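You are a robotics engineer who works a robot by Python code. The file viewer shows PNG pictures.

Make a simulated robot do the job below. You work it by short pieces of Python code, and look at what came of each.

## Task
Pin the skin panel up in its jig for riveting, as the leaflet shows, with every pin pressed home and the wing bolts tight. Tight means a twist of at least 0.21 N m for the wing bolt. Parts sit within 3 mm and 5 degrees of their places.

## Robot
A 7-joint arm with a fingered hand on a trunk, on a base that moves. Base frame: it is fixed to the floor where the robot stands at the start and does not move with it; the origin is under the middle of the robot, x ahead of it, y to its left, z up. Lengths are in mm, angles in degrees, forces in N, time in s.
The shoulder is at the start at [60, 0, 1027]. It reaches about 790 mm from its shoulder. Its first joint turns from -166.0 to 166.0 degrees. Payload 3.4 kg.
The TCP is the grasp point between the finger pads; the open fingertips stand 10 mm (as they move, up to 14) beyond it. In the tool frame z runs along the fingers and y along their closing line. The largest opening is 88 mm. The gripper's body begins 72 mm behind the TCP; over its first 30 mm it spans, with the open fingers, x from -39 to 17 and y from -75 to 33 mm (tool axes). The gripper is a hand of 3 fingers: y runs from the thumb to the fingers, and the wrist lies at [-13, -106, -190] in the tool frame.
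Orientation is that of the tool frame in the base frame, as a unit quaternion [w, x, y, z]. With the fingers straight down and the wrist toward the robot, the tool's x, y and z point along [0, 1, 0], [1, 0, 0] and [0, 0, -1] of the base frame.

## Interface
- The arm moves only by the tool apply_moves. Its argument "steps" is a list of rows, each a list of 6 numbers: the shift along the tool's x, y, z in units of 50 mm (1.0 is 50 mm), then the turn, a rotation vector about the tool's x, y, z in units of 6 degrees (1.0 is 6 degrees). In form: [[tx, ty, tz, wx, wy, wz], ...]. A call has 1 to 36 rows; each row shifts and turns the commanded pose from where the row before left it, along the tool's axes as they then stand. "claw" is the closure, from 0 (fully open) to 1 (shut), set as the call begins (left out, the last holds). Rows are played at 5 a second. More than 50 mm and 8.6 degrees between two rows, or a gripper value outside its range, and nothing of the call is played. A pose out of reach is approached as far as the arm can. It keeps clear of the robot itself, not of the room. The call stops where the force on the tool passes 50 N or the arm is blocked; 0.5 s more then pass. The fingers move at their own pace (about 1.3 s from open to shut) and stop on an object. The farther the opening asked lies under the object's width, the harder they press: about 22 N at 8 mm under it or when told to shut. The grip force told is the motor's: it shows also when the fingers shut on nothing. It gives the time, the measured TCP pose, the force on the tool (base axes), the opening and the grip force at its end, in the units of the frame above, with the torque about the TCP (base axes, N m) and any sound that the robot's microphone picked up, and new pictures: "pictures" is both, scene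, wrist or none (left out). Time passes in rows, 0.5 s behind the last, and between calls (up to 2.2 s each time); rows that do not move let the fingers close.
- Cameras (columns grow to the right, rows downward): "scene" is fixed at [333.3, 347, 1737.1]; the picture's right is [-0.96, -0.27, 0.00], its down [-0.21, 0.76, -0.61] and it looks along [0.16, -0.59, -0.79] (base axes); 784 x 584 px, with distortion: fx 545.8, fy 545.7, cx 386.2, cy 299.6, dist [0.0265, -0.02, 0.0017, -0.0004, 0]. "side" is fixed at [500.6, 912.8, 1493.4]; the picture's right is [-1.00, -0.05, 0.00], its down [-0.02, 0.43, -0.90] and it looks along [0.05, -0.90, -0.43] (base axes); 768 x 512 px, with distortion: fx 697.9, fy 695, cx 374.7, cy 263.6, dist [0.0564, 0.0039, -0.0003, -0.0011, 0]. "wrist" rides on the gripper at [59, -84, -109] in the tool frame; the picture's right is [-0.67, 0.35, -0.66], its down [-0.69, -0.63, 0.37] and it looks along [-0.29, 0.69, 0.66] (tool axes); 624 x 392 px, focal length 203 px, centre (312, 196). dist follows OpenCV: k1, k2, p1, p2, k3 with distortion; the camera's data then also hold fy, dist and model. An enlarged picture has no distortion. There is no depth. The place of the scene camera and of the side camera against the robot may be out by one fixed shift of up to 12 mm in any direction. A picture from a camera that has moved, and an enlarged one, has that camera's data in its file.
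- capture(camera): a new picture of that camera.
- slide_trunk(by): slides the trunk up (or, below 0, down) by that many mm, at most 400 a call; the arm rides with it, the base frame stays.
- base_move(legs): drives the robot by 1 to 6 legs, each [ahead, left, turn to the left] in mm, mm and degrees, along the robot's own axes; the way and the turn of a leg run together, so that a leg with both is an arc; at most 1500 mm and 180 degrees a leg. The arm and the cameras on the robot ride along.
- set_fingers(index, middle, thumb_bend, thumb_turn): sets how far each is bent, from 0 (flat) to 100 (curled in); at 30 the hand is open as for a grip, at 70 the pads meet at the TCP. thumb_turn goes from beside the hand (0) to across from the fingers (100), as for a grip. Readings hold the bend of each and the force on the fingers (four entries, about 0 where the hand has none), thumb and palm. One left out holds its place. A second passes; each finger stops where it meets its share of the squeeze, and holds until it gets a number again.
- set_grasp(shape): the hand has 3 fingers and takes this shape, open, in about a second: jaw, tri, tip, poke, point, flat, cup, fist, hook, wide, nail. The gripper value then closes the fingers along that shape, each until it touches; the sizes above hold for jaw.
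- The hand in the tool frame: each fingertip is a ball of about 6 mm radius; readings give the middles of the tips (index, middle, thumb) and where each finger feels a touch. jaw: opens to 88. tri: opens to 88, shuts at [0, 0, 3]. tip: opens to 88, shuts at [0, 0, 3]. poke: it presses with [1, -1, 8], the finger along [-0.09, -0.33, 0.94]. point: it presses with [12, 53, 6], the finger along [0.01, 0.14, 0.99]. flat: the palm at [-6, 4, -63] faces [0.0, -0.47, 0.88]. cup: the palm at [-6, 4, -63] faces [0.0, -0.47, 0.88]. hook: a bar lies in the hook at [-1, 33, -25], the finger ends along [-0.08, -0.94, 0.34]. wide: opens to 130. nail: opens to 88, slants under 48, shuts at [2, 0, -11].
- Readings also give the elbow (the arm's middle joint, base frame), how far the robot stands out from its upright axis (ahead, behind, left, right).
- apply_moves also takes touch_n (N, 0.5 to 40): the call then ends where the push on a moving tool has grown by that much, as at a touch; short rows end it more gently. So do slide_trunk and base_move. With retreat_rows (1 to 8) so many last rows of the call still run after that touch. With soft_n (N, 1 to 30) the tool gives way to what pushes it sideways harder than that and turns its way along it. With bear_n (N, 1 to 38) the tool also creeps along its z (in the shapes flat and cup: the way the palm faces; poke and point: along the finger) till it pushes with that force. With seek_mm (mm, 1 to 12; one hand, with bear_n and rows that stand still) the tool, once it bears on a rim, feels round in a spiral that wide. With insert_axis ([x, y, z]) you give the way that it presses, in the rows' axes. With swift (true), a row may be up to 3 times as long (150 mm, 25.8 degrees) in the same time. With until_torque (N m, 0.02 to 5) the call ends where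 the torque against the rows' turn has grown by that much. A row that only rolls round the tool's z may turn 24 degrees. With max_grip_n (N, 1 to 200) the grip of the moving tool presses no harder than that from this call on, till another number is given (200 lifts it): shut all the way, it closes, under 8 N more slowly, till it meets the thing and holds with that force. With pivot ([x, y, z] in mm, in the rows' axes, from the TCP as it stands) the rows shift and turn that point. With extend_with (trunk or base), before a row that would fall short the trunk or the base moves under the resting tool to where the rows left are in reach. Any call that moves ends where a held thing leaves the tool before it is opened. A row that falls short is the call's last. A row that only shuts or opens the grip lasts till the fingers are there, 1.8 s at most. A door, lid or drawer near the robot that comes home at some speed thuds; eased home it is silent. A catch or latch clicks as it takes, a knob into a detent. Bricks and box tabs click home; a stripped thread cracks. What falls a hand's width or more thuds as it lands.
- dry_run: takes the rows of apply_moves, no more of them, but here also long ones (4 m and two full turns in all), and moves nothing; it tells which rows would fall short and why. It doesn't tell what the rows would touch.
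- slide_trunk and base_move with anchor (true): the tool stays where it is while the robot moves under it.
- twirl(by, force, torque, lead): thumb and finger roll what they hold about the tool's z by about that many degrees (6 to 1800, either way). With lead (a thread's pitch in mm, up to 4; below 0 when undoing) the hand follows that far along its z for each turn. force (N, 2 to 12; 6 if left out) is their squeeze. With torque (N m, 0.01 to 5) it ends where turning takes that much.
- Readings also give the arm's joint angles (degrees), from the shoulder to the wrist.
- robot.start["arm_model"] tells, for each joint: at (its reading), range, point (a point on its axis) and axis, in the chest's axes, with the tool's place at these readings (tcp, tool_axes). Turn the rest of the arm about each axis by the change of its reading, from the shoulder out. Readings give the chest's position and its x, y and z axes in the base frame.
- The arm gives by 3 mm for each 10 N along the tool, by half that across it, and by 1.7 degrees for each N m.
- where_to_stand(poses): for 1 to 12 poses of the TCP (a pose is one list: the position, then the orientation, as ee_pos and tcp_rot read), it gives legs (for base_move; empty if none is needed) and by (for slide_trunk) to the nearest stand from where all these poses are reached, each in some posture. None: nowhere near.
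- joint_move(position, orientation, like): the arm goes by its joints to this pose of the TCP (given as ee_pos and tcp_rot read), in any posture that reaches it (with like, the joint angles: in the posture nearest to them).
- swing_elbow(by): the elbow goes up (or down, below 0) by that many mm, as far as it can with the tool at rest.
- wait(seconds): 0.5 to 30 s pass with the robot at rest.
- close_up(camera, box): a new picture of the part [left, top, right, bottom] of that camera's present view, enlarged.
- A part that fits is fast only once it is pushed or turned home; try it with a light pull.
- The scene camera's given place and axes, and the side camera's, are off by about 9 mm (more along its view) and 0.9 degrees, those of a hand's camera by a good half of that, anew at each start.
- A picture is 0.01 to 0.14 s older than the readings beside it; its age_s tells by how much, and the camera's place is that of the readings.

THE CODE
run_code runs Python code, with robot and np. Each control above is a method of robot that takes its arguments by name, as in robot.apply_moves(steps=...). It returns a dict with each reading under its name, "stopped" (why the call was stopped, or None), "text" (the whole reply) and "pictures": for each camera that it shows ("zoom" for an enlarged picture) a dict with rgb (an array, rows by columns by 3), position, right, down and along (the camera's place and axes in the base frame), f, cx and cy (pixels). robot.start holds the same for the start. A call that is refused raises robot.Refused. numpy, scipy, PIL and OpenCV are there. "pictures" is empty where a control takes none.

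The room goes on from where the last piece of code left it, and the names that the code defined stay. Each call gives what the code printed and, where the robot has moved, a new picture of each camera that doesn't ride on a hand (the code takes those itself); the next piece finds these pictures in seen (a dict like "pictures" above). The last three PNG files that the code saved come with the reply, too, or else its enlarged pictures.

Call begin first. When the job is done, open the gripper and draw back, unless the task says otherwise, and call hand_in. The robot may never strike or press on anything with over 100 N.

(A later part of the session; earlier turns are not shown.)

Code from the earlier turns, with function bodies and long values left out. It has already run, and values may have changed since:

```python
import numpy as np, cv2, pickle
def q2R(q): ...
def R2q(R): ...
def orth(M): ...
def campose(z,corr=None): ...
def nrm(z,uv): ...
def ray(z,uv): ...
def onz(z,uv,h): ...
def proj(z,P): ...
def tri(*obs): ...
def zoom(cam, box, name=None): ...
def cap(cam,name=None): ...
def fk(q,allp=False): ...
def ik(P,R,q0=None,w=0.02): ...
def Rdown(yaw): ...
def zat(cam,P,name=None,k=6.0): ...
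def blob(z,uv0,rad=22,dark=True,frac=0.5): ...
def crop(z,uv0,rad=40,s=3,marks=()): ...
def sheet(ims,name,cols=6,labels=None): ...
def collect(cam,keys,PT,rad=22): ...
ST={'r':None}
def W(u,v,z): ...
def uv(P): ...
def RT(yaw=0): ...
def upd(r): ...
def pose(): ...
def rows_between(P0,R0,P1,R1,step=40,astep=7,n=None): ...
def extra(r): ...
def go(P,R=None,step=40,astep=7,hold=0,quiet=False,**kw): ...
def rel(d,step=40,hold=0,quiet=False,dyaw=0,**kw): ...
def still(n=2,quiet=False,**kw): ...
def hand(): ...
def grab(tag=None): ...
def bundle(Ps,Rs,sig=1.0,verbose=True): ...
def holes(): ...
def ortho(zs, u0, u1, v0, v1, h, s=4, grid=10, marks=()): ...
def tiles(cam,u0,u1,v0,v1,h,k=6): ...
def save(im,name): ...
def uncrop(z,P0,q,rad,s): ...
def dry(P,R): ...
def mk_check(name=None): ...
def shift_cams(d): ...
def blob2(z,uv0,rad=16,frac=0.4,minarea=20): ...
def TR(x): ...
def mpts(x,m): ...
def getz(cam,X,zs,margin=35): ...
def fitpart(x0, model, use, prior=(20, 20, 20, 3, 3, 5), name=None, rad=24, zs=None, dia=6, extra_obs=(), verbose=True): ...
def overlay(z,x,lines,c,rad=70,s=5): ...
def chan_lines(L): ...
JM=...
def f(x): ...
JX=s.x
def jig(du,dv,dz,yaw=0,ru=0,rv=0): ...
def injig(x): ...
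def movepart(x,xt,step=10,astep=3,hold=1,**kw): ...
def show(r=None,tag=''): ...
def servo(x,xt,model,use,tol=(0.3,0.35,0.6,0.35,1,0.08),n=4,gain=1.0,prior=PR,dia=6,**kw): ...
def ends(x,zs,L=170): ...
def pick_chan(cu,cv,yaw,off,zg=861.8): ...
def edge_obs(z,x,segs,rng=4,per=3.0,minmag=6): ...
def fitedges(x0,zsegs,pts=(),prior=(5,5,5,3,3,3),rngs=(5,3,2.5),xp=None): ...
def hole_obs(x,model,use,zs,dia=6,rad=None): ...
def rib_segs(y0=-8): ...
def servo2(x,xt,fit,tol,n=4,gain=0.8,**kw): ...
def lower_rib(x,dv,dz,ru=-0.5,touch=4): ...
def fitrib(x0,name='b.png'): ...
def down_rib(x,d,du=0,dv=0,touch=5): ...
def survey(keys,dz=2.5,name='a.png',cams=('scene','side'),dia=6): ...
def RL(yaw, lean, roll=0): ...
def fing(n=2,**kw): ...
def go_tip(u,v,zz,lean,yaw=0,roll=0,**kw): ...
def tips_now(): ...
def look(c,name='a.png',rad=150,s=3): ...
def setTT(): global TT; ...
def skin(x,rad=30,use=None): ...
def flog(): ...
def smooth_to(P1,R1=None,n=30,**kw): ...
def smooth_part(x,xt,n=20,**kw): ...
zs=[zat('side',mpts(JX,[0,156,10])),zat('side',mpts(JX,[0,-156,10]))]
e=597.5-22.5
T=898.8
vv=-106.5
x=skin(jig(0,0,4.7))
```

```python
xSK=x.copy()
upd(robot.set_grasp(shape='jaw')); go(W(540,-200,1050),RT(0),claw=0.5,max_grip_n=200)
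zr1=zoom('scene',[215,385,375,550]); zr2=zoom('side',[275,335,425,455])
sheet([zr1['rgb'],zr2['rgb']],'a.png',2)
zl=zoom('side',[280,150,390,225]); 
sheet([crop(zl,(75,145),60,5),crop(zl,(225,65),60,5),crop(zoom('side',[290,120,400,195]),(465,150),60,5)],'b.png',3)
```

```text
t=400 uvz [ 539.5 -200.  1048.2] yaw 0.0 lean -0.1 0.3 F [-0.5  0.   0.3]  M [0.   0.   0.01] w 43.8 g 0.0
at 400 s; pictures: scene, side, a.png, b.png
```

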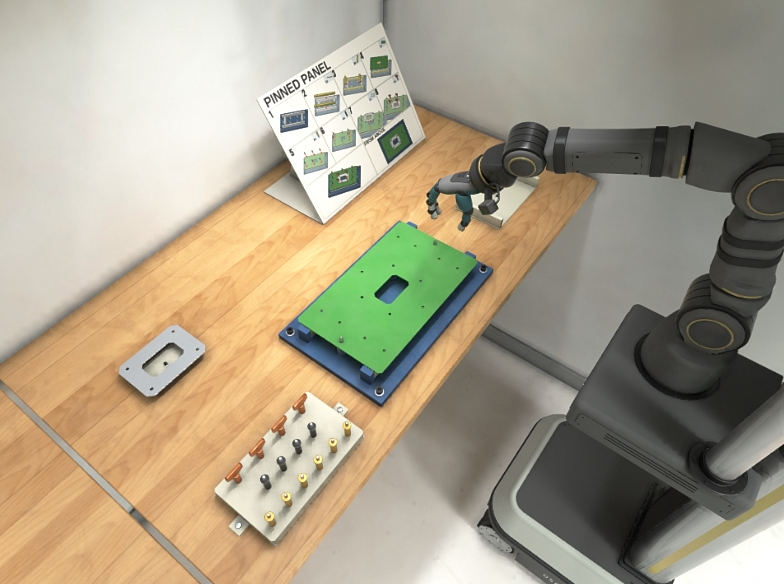

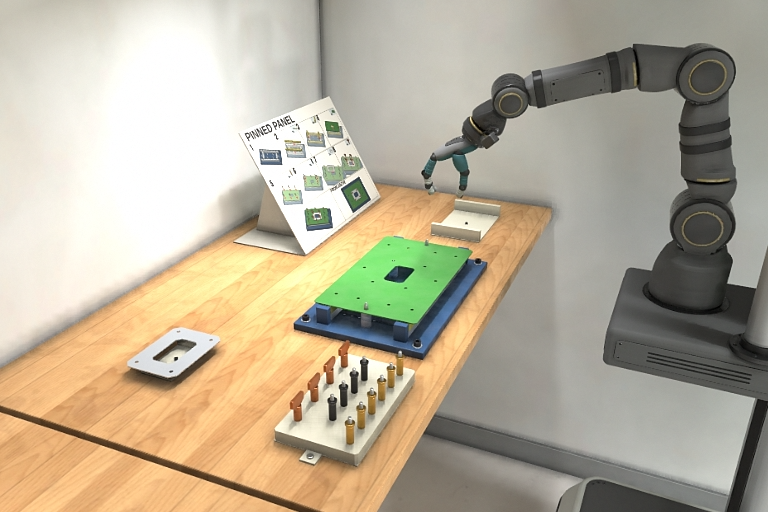

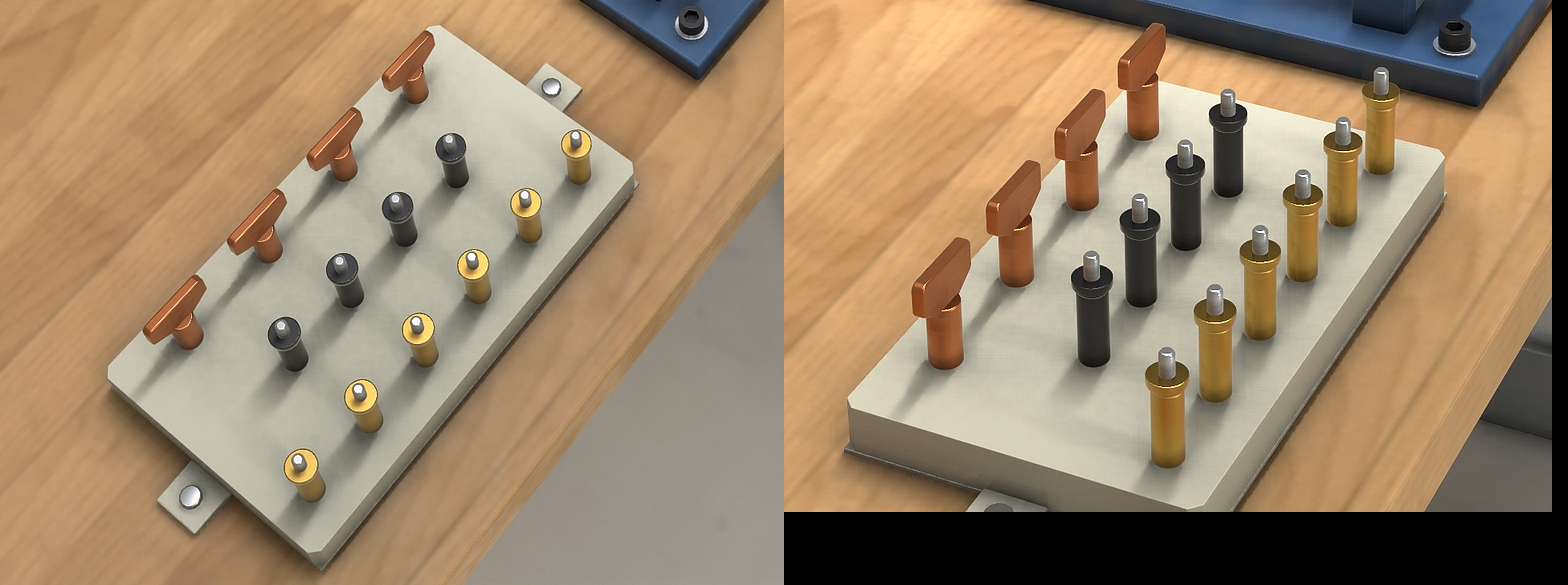

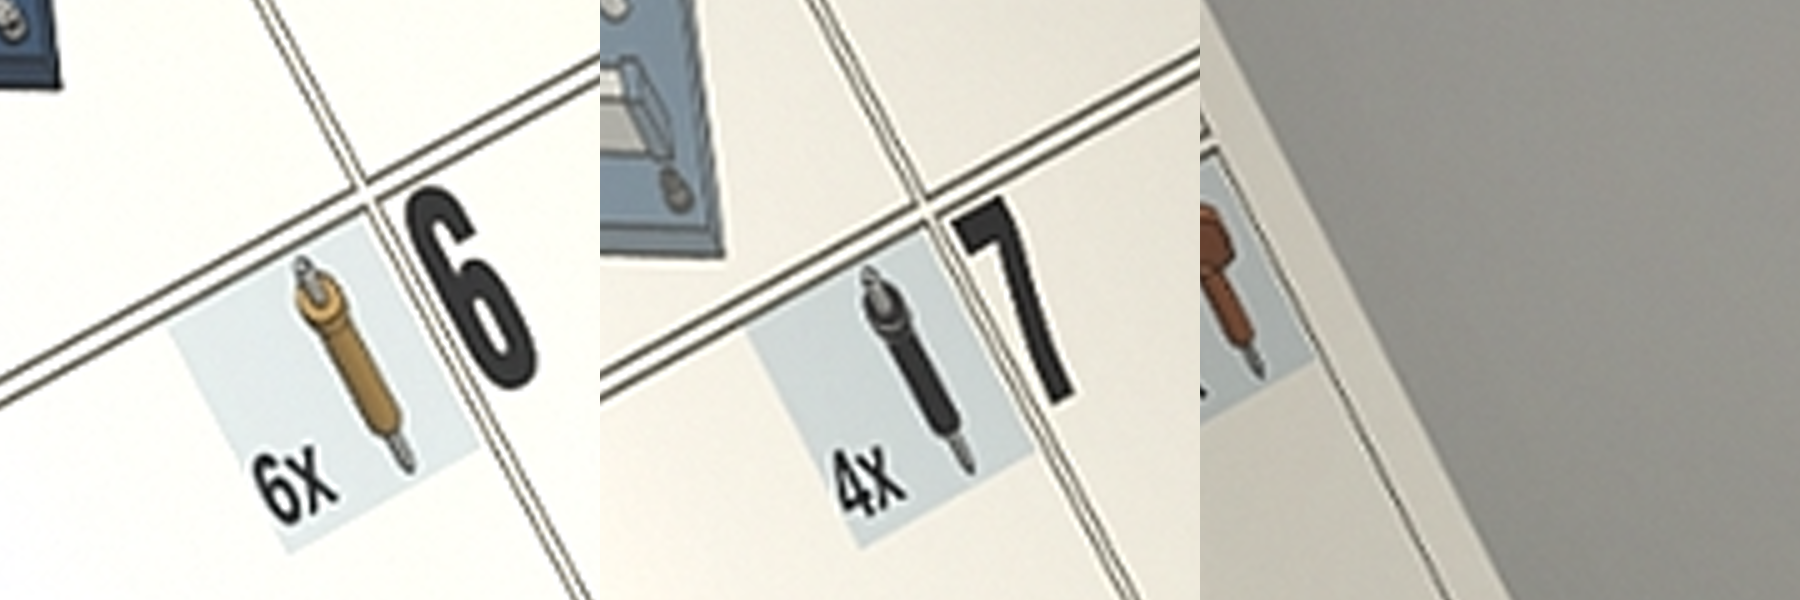

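```python
sc={'g0':(575,137),'g1':(525,196),'g2':(472,258),'g3':(417,322),'g4':(358,388),'g5':(299,459),'k0':(450,139),'k1':(395,199),'k2':(340,260),'k3':(281,325)}
sd={'g0':(597,70),'g1':(559,120),'g2':(519,173),'g3':(476,229),'g4':(431,288),'g5':(383,351),'k0':(444,92),'k1':(401,143),'k2':(355,197),'k3':(307,254)}
RK={}
for k in sc:
    X,e_=tri((zr1,sc[k]),(zr2,sd[k])); RK[k]=uv(X); print(k,uv(X),np.round(e_,2))
def vplane(z,c,w=15,h0=-10,h1=50,s=12):
    # picture on the vertical plane through c that faces the camera
    R_,p_=campose(z); d=c-p_; d[2]=0; d/=np.linalg.norm(d); rt=np.cross(d,[0,0,1.])
    xs=(np.arange(int(2*w*s))+.5)/s-w; hs=h1-(np.arange(int((h1-h0)*s))+.5)/s
    XX,HH=np.meshgrid(xs,hs); P=c+XX[...,None]*rt+HH[...,None]*np.array([0,0,1.]); q=proj(z,P).astype(np.float32)
    im=cv2.remap(z['rgb'],q[...,0],q[...,1],cv2.INTER_CUBIC)
    for h in range(int(h0),int(h1)+1):
        y=int((h1-h)*s); cv2.line(im,(0,y),(12 if h%5==0 else 5,y),(255,0,0),1)
        if h%5==0: cv2.putText(im,'%d'%round(c[2]+h),(14,y+4),cv2.FONT_HERSHEY_SIMPLEX,0.4,(255,0,0),1)
    for xx in range(-int(w),int(w)+1):
        X_=int((xx+w)*s); cv2.line(im,(X_,im.shape[0]),(X_,im.shape[0]-(12 if xx%5==0 else 5)),(255,0,0),1)
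    return im
ims=[]
for k in ['g5','k3']:
    c=W(RK[k][0],RK[k][1],870); ims.append(vplane(zat('side',c+[0,0,20]),c))
X,e_=tri((zr1,(190,338)),(zr2,(161,360))); print(uv(X),e_)
c=W(*uv(X)[:2],870); ims.append(vplane(zat('side',c+[0,0,20]),c,22))
sheet(ims,'a.png',3)
```

```text
g0 [480.64 173.98 912.47] [0.18 0.18]
g1 [480.59 209.42 912.06] [0.3 0.3]
g2 [480.42 245.38 912.01] [0.26 0.26]
g3 [480.54 281.01 911.68] [0.31 0.31]
g4 [480.81 316.82 911.78] [0.09 0.09]
g5 [480.41 352.68 911.71] [0.2 0.2]
k0 [525.94 208.77 911.53] [0.24 0.24]
k1 [525.75 245.42 912.1 ] [0.04 0.04]
k2 [526.06 280.71 911.55] [0.19 0.19]
k3 [525.81 317.04 912.03] [0.08 0.08]
[571.05 338.74 869.84] [0.06879735895352816, 0.06879735895371038]
at 400 s; pictures: a.png
```

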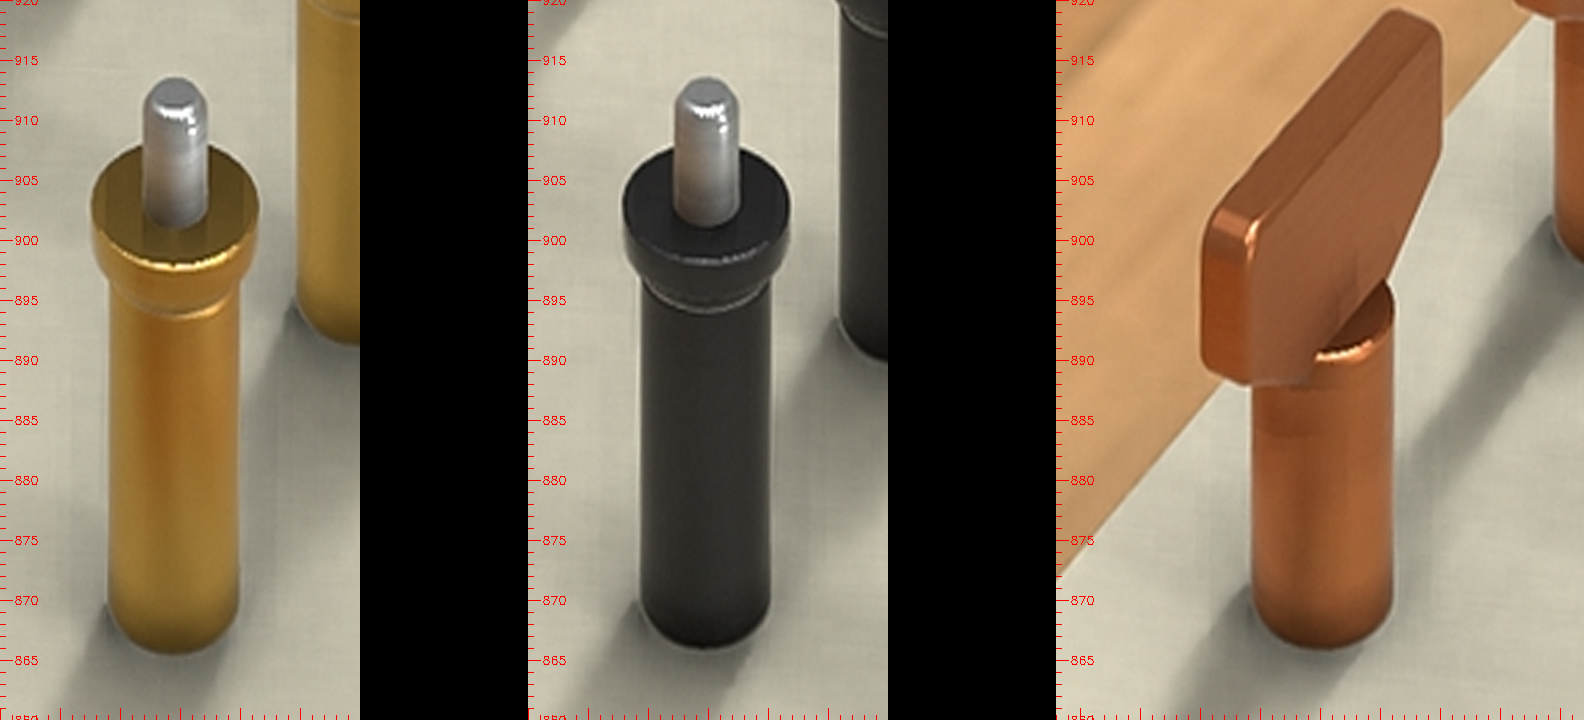

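```python
r=upd(robot.base_move(legs=[[0,330,0]])); show(); print(uv(r['chest position']),r['robot x, y, heading'])
go(W(500,170,1000),RT(0))
for sh in ['tri','tip','jaw']:
    upd(robot.set_grasp(shape=sh))
    for c in (0.7,0.87):
        still(5,claw=c,quiet=True); r=ST['r']; print(sh,c,r['grip_width'],r['bend'],r['fingertips'])
    P,R=pose()
    if sh!='jaw': look(P+W(0,0,15),name={'tri':'a.png','tip':'b.png'}[sh],rad=130,s=3)
```

```text
t=403 uvz [ 542.7  125.2 1048.6] yaw -0.1 lean 0.0 0.4 F [-0.3 -0.1  0.1]  M [ 0.02 -0.   -0.02] w 44.2 g 0.0 
[  27.69   24.58 1027.5 ] [33.2, 10.9, -21.9]
 t=404 uvz [ 500.5  169.7 1001.2] yaw -0.3 lean -0.0 0.2 F [-0.8 -0.3  0.6]  M [-0.06 -0.    0.06] w 44.2 g 0.1 
tri 0.7 26.7 [58.0, 58.0, 58.0, 100.0] [[6.4, 19.0, 3.4], [-7.7, 19.6, 3.4], [-0.2, -20.3, 2.4]]
tri 0.87 11.1 [64.0, 65.0, 65.0, 100.0] [[7.1, 12.3, 3.5], [-7.7, 10.9, 3.2], [0.1, -12.0, 2.3]]
tip 0.7 25.6 [58.0, 93.0, 59.0, 100.0] [[0.0, 18.0, 3.1], [-7.9, -2.7, -39.7], [0.0, -20.4, 3.5]]
tip 0.87 10.4 [65.0, 93.0, 66.0, 100.0] [[0.0, 11.0, 3.0], [-7.9, -2.7, -39.7], [0.6, -12.7, 3.6]]
jaw 0.7 25.6 [58.0, 58.0, 58.0, 100.0] [[5.5, 19.7, 3.7], [-9.1, 19.3, 2.6], [-0.1, -20.0, 2.9]]
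jaw 0.87 11.2 [64.0, 65.0, 64.0, 100.0] [[4.9, 11.2, 4.0], [-8.6, 11.5, 3.1], [-0.3, -12.6, 2.4]]
at 419 s; pictures: scene, side, a.png, b.png
```

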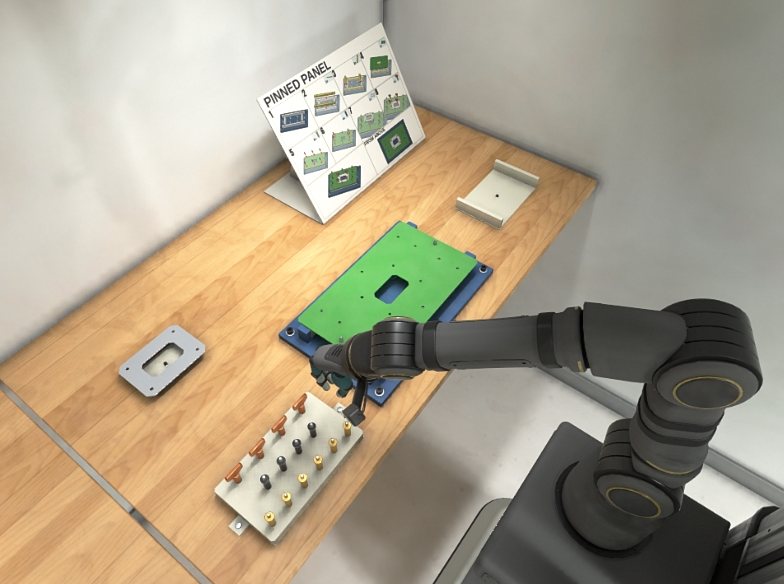

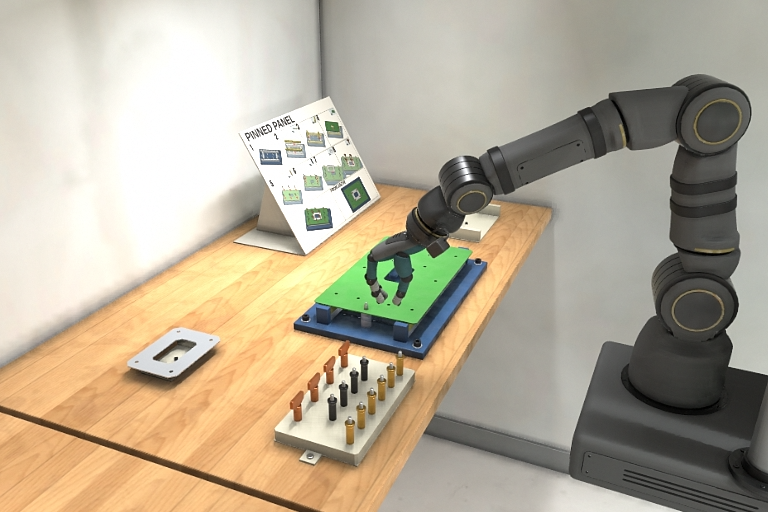

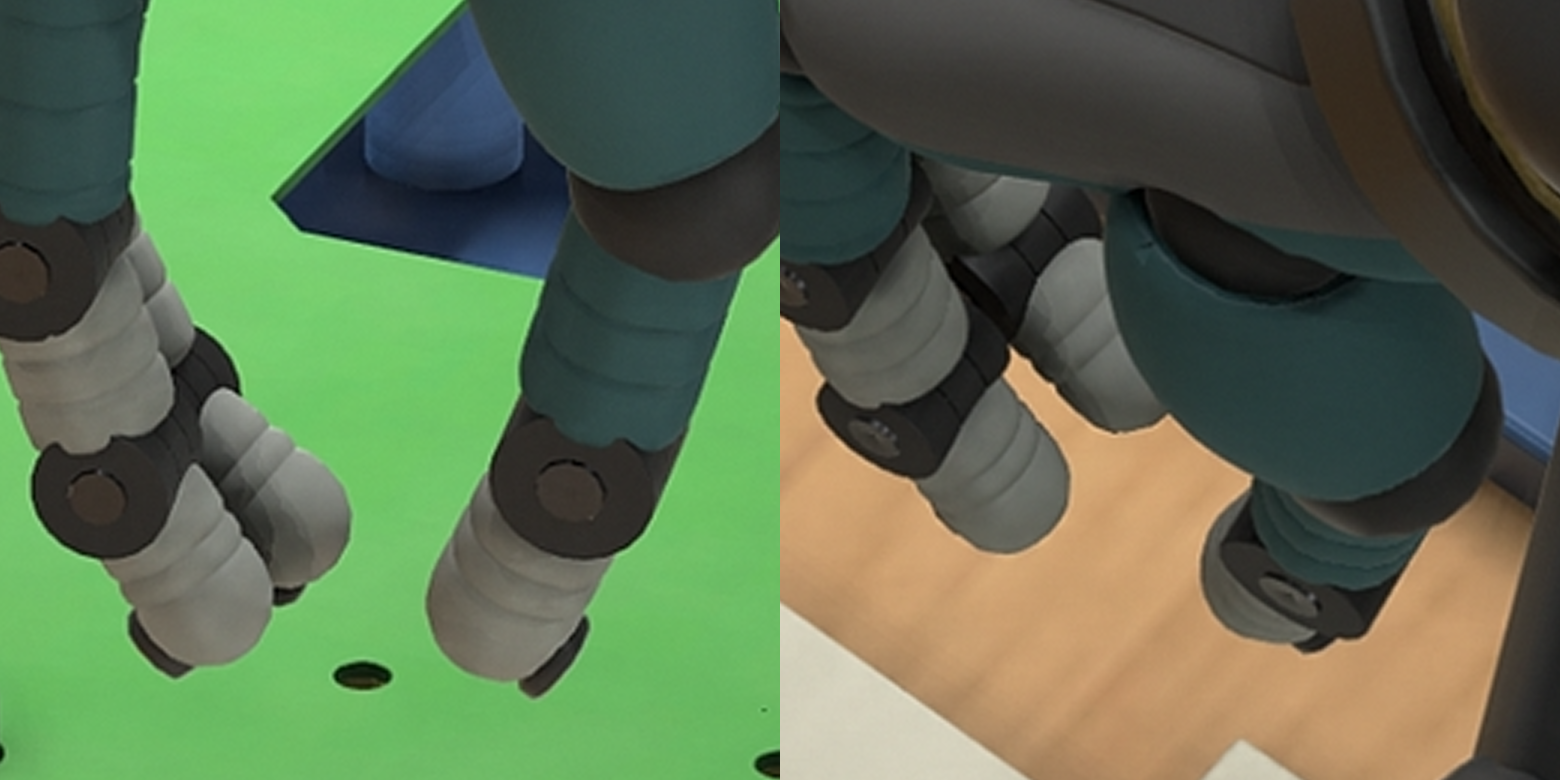

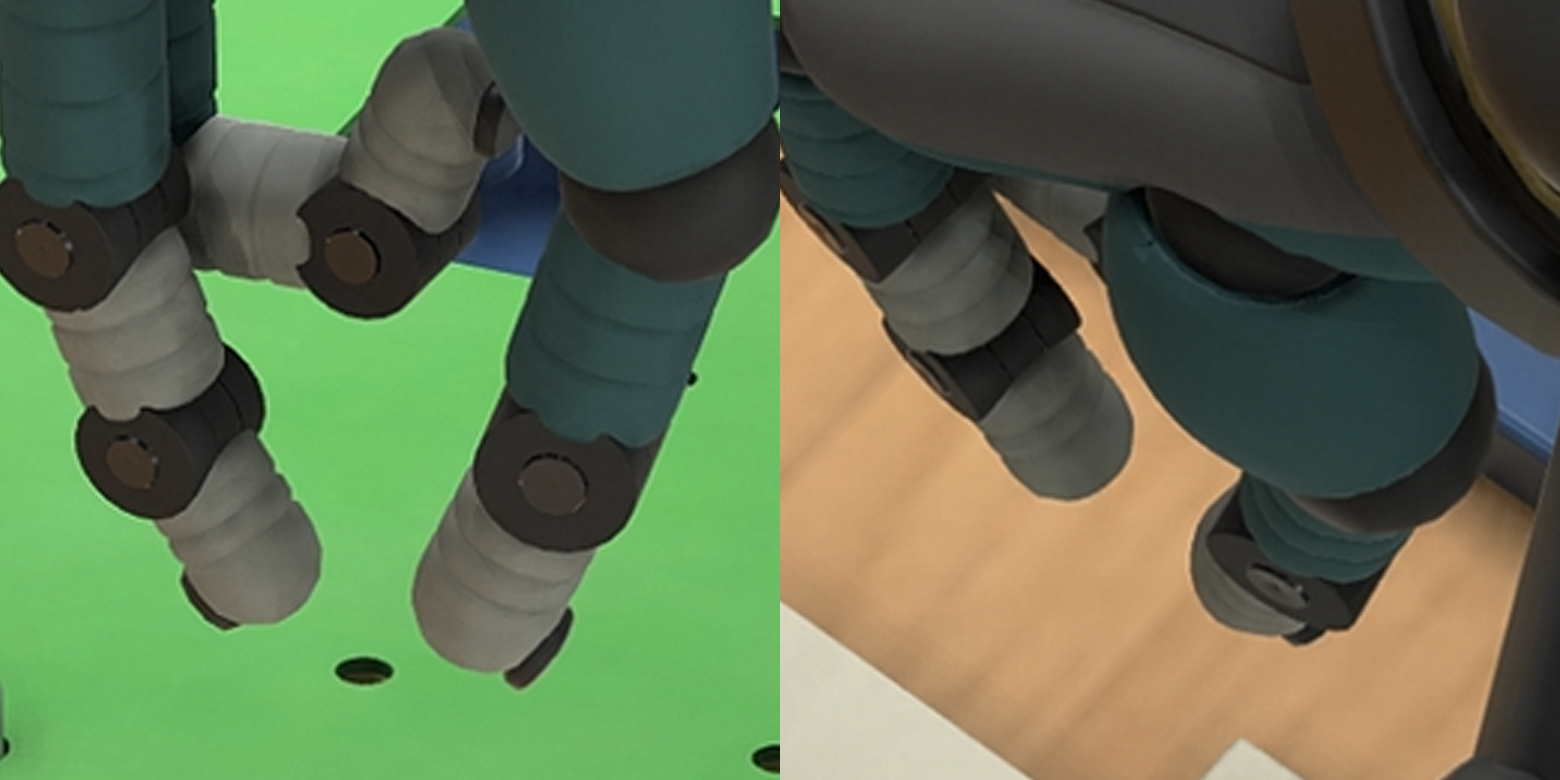

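```python
upd(robot.set_grasp(shape='tri'))
def approach_pin(pu,pv,zg=896.5,yaw=0,du=-3.0,claw=0.7):
    go(W(pu+du,pv,945),RT(yaw),claw=claw,quiet=True)
    go(W(pu+du,pv,925),RT(yaw),step=10,hold=1,quiet=True)
    r=go(W(pu+du,pv,zg+3),RT(yaw),step=4,touch_n=3,quiet=True)
    if r['stopped']: show(); return r
    for i in range(2):
        if np.linalg.norm(pose()[0]-W(pu+du,pv,zg))<0.9: break
        r=go(W(pu+du,pv,zg),RT(yaw),step=2,hold=1,quiet=True)
    show(); return r
approach_pin(480.8,173.3); hand()
look(W(480.8,173.3,897),rad=130,s=3);
```

```text
t=425 uvz [479.  173.  896.7] yaw 0.0 lean 0.3 -0.0 F [-0.6 -1.5  0.9]  M [ 0.03 -0.01 -0.02] w 26.0 g 0.1 
shape tri bend [57.0, 58.0, 58.0, 100.0] ff [0.1, 0.0, 0.0, 0.0, 0.0, 0.1] tips [[7.1, 19.4, 3.3], [-8.0, 19.1, 3.3], [0.7, -19.5, 2.7]] q [-14.3, 8.3, 12.9, 126.8, -59.2, 20.0, 77.9]
at 425 s; pictures: scene, side, a.png
```

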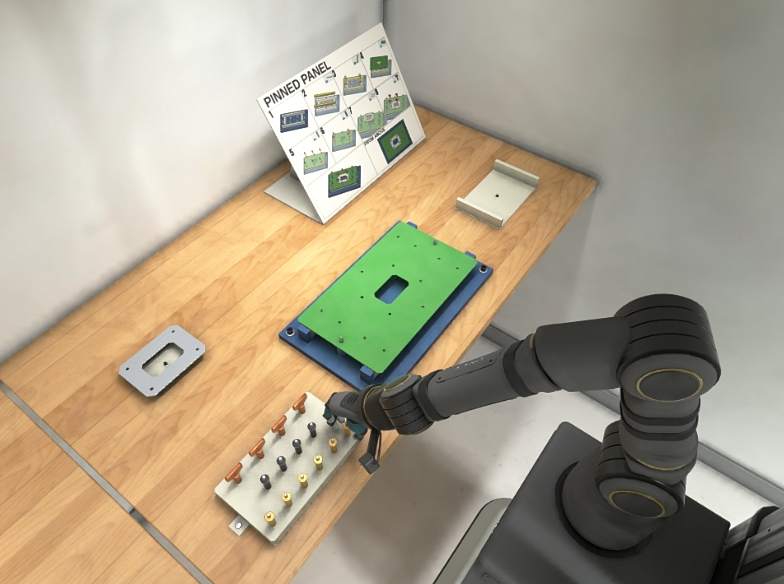

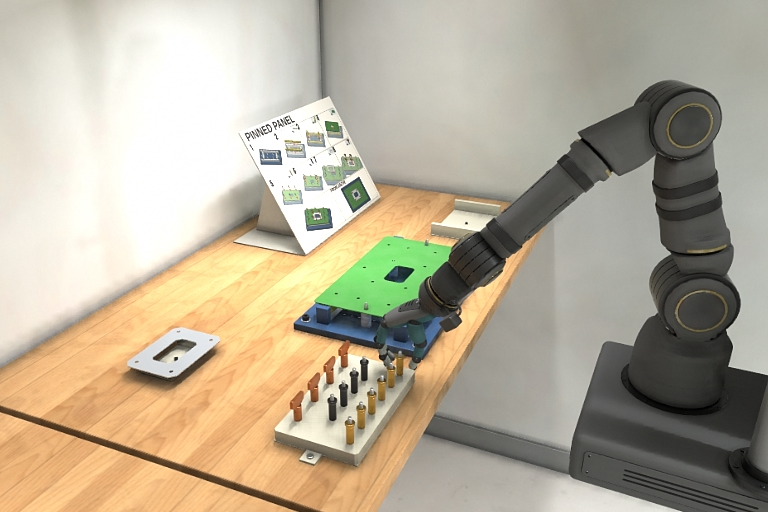

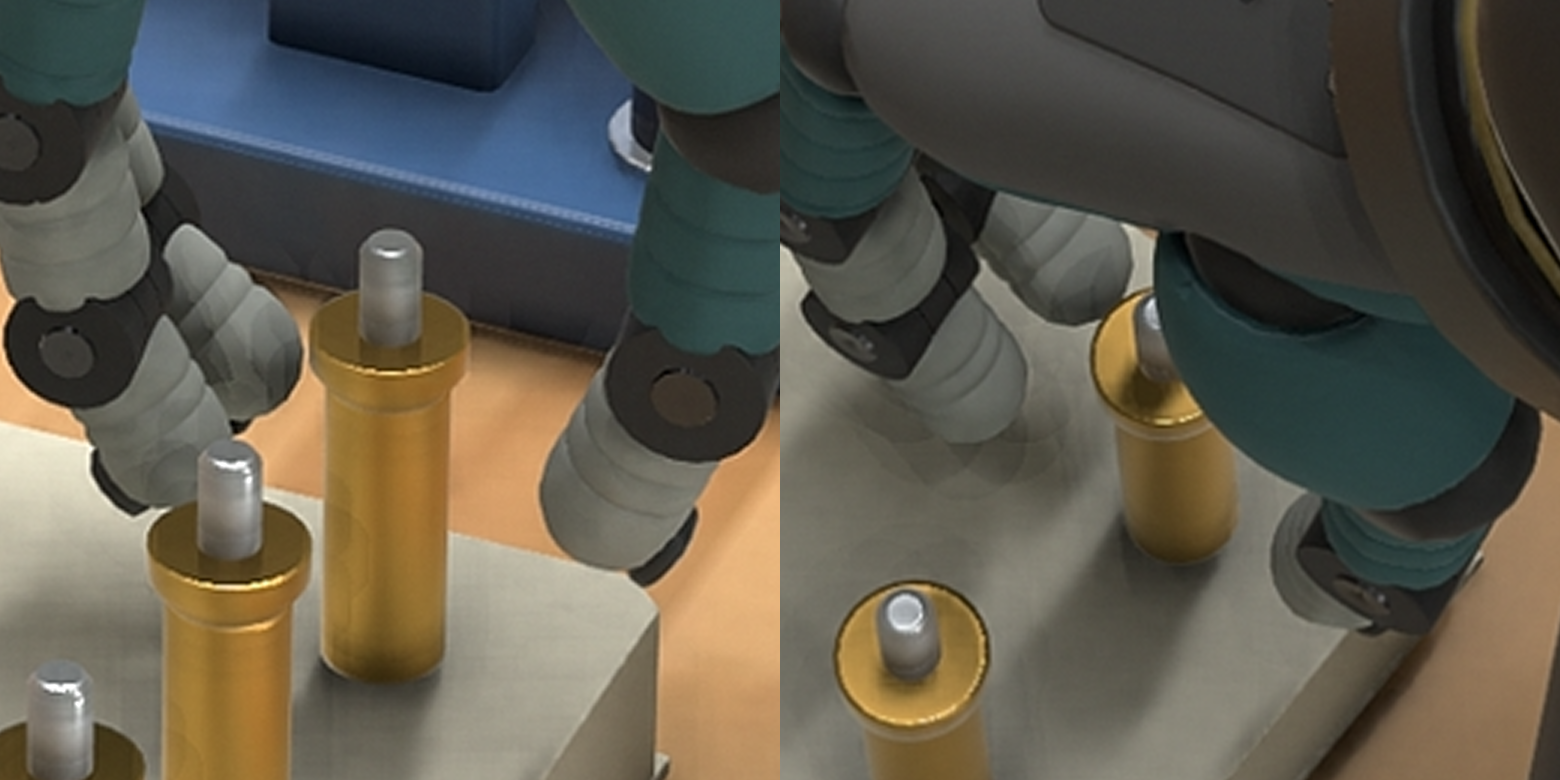

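```python
still(6,claw=1.0,max_grip_n=12); flog(); print(ST['r'].get('touch'))
r=rel([0,0,8],step=2,hold=2); flog(); print(ST['r'].get('touch'))
look(W(480.8,173.3,900),name='b.png',rad=130,s=3);
if not r['stopped']:
    r=rel([0,0,52],step=8,hold=2); flog(); print(ST['r'].get('touch'))
    look(pose()[0]+[0,0,-12],rad=150,s=3);
```

```text
t=428 uvz [479.3 173.  896.7] yaw 0.0 lean 0.3 -0.0 F [ 0.3 -0.2  0.1] (mean) M [ 0.01 -0.03  0.02] w 5.0 g 8.5 
t 427.8 tri bend [71.0, 68.0, 67.0, 100.0] ff [2.7, 5.7] 6.3 tips [[6.3, 3.9, 2.8], [-7.5, 9.4, 4.2], [0.6, -7.9, 2.4]] g 8.5 Fz 0.12 
[[3.8, 3.0, 3.2], [-5.4, 5.2, 3.3], [-0.9, -4.0, 1.2]]
 t=429 uvz [477.6 174.4 904.9] yaw 0.0 lean 0.3 -0.0 F [ 0.8 -0.4 -0.1] (mean) M [-0.04  0.01  0.01] w 5.2 g 8.6 
t 429.2 tri bend [71.0, 68.0, 67.0, 100.0] ff [2.4, 6.0] 6.0 tips [[6.3, 3.9, 2.8], [-7.4, 9.0, 3.4], [0.6, -7.9, 2.4]] g 8.6 Fz -0.06 
[[2.6, 2.5, 1.0], [-5.5, 5.9, 3.6], [-1.3, -3.9, 1.0]]
 t=431 uvz [477.2 174.6 956.5] yaw 0.0 lean 0.3 -0.0 F [-0.2 -0.  -0.2] (mean) M [ 0.01 -0.01  0.  ] w 3.8 g 10.1 
t 431.3 tri bend [71.0, 68.0, 68.0, 100.0] ff [2.3, 7.7] 8.2 tips [[7.4, 3.0, 2.3], [-6.9, 9.5, 2.9], [-0.3, -7.9, 1.1]] g 10.1 Fz -0.15 
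[[3.1, 1.6, 2.0], [-4.8, 6.3, 2.8], [-1.2, -4.4, 1.9]]
at 431 s; pictures: scene, side, b.png, a.png
```

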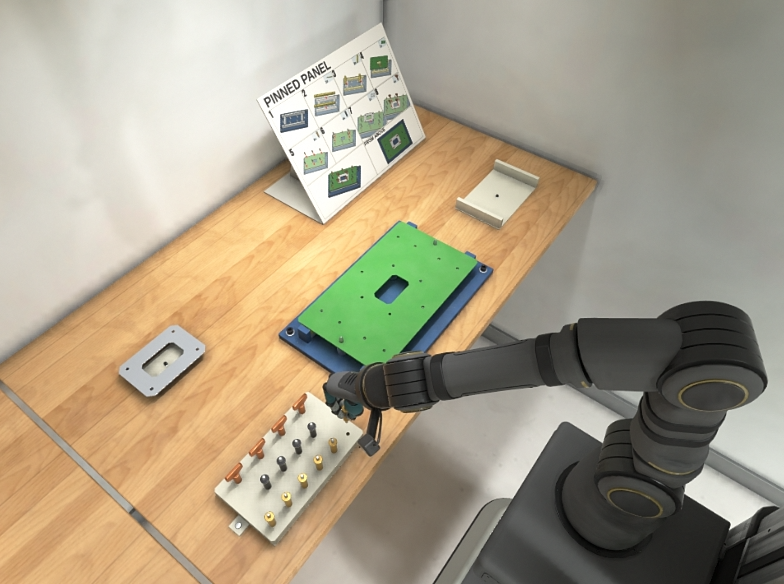

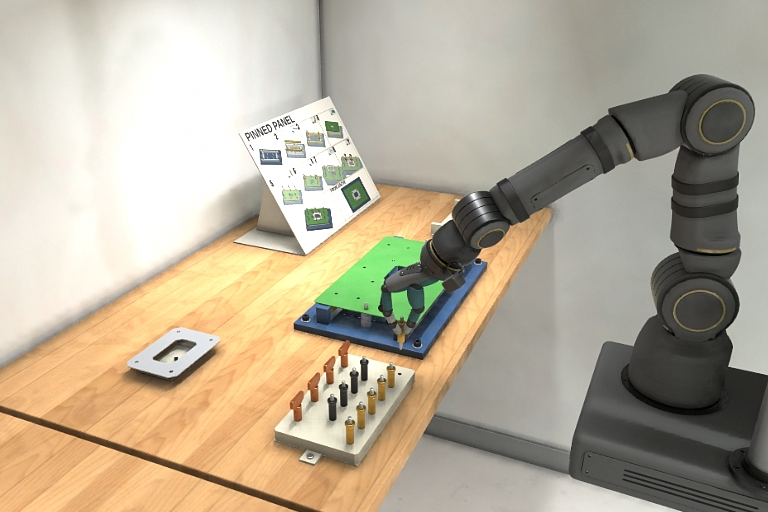

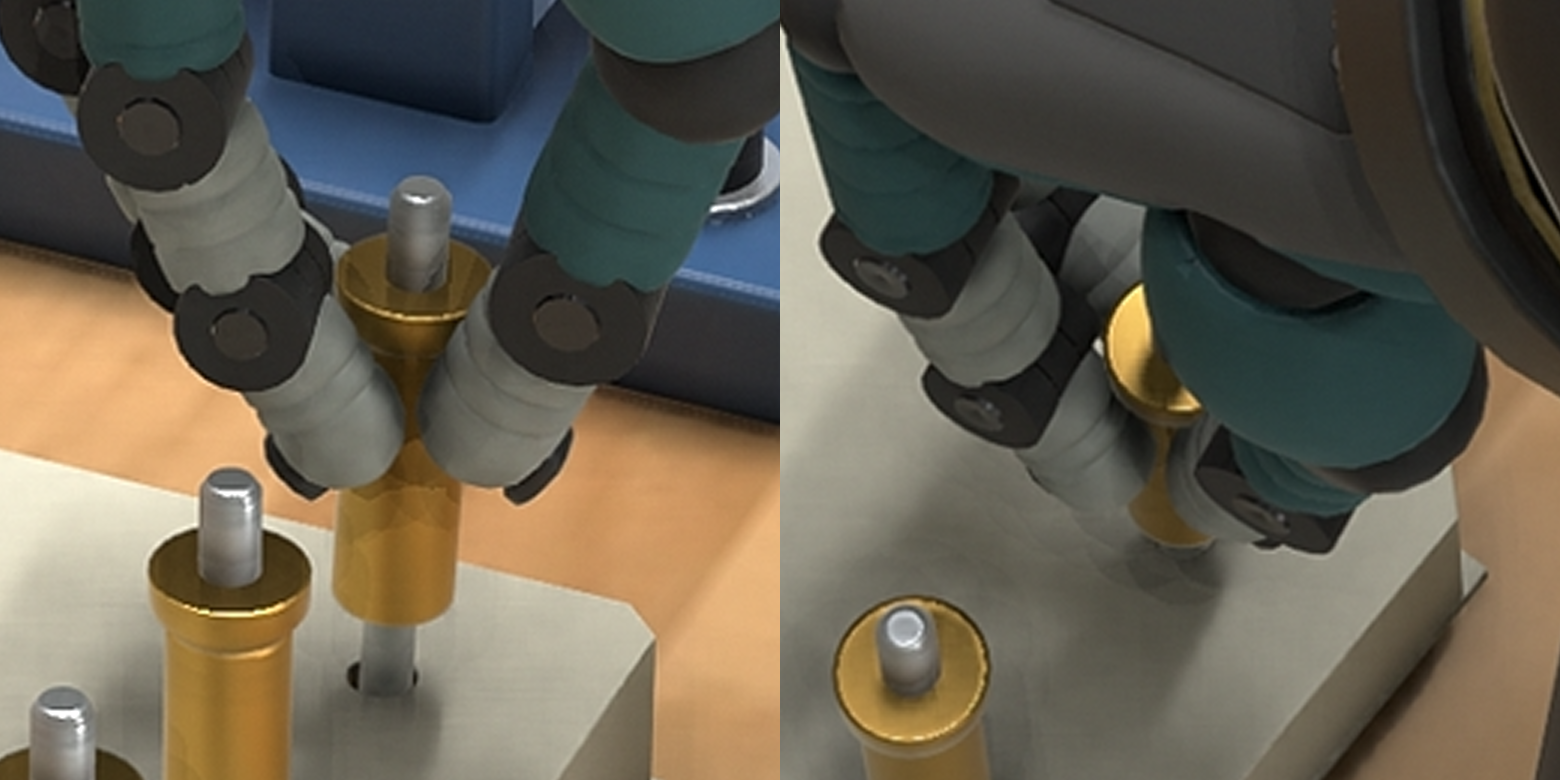

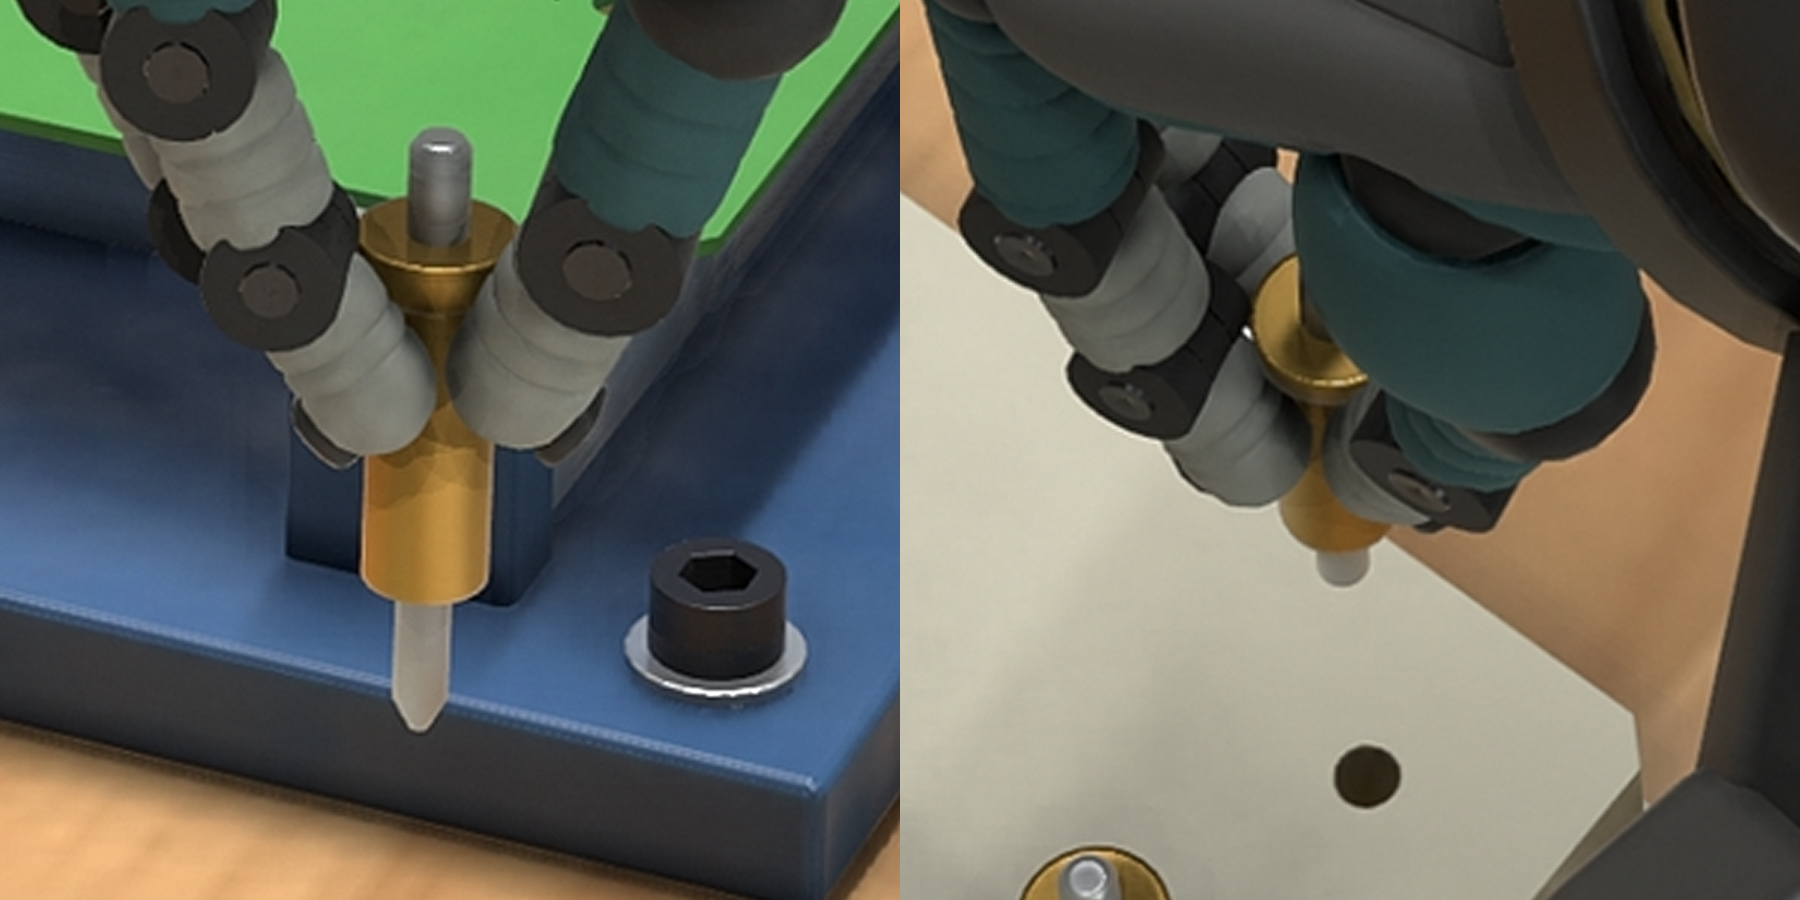

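```python
lib9=r'''
PIN=[(-17.5,0.8),(-12.8,2.5),(0,2.5),(0,5.5),(29.5,5.5),(29.5,7),(33,7),(33,2.75),(42,2.75)]
def rev_segs(z,x,parts):
    R,t=TR(x); R_,p_=campose(z); d=R.T@(t-p_); s=np.cross(d,[0,0,1.]); s/=np.linalg.norm(s); f=np.cross([0,0,1.],s); 
    if f@d<0: f=-f
    out=[]
    for p in parts:
        if p[0]=='cyl':
            _,z0,z1,r0,r1=p
            for sg in (1,-1): out.append((sg*s*r0+[0,0,z0],sg*s*r1+[0,0,z1]))
        elif p[0]=='arc':
            _,zz,r,a0,a1=p; aa=np.radians(np.linspace(a0,a1,max(3,int(abs(a1-a0)/25)+1)))
            pts=[r*(np.sin(a)*s-np.cos(a)*f)+[0,0,zz] for a in aa]
            out+=list(zip(pts[:-1],pts[1:]))
    return out
def rev_lines(z,x,prof):
    R,t=TR(x); R_,p_=campose(z); d=R.T@(t-p_); s=np.cross(d,[0,0,1.]); s/=np.linalg.norm(s)
    L=[np.array([sg*s*r+[0,0,h] for h,r in prof]) for sg in (1,-1)]
    a=np.linspace(0,2*np.pi,25)
    for h,r in (prof[0],prof[3],prof[-1]): L.append(np.stack([r*np.cos(a),r*np.sin(a),0*a+h],1))
    return L
'''
open('lib9.py','w').write(lib9); exec(lib9)
def hole(k): return uv(mpts(xSK,np.r_[JM[k][:2],0]))
h=hole('F3'); print(h)
rel([0,0,40],step=15,quiet=True)
go(W(h[0]-1.5,h[1]+1.5,997),RT(0),step=30); go(W(h[0]-1.5,h[1]+1.5,951),RT(0),step=10,hold=2); flog(); print(ST['r'].get('touch'),ST['r']['joint angles'])
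p=uv(pose()[0]); xp=np.array([p[0]+1.5,p[1]-1.5,p[2]-26.7,0,0,0])
zs=[zat('side',W(*xp[:3])),zat('scene',W(*xp[:3]))]
sheet([overlay(z,xp,rev_lines(z,xp,PIN),mpts(xp,[0,0,8]),90,5) for z in zs],'a.png',2)
```

```text
[ 672.56 -231.9   898.95]
 t=436 uvz [ 671.7 -230.6  999.4] yaw 0.2 lean -0.1 -0.3 F [ 0.3  0.3 -0.1]  M [ 0.   -0.01 -0.02] w 4.7 g 12.0 
 t=439 uvz [ 671.2 -229.2  949.8] yaw -0.3 lean 0.1 -0.1 F [ 0.2  0.1 -0.3] (mean) M [-0.02  0.03 -0.01] w 4.7 g 12.0 
t 438.7 tri bend [72.0, 68.0, 68.0, 100.0] ff [3.4, 10.6] 9.8 tips [[5.9, -0.2, 0.3], [-9.2, 9.4, 3.3], [-1.5, -7.1, 2.2]] g 12.0 Fz -0.34 
[[2.4, 0.9, 0.7], [-7.2, 5.7, 3.2], [-2.4, -3.3, 2.6]] [28.5, 54.6, 0.7, 43.8, 21.5, 50.2, -38.0]
at 439 s; pictures: scene, side, a.png
```

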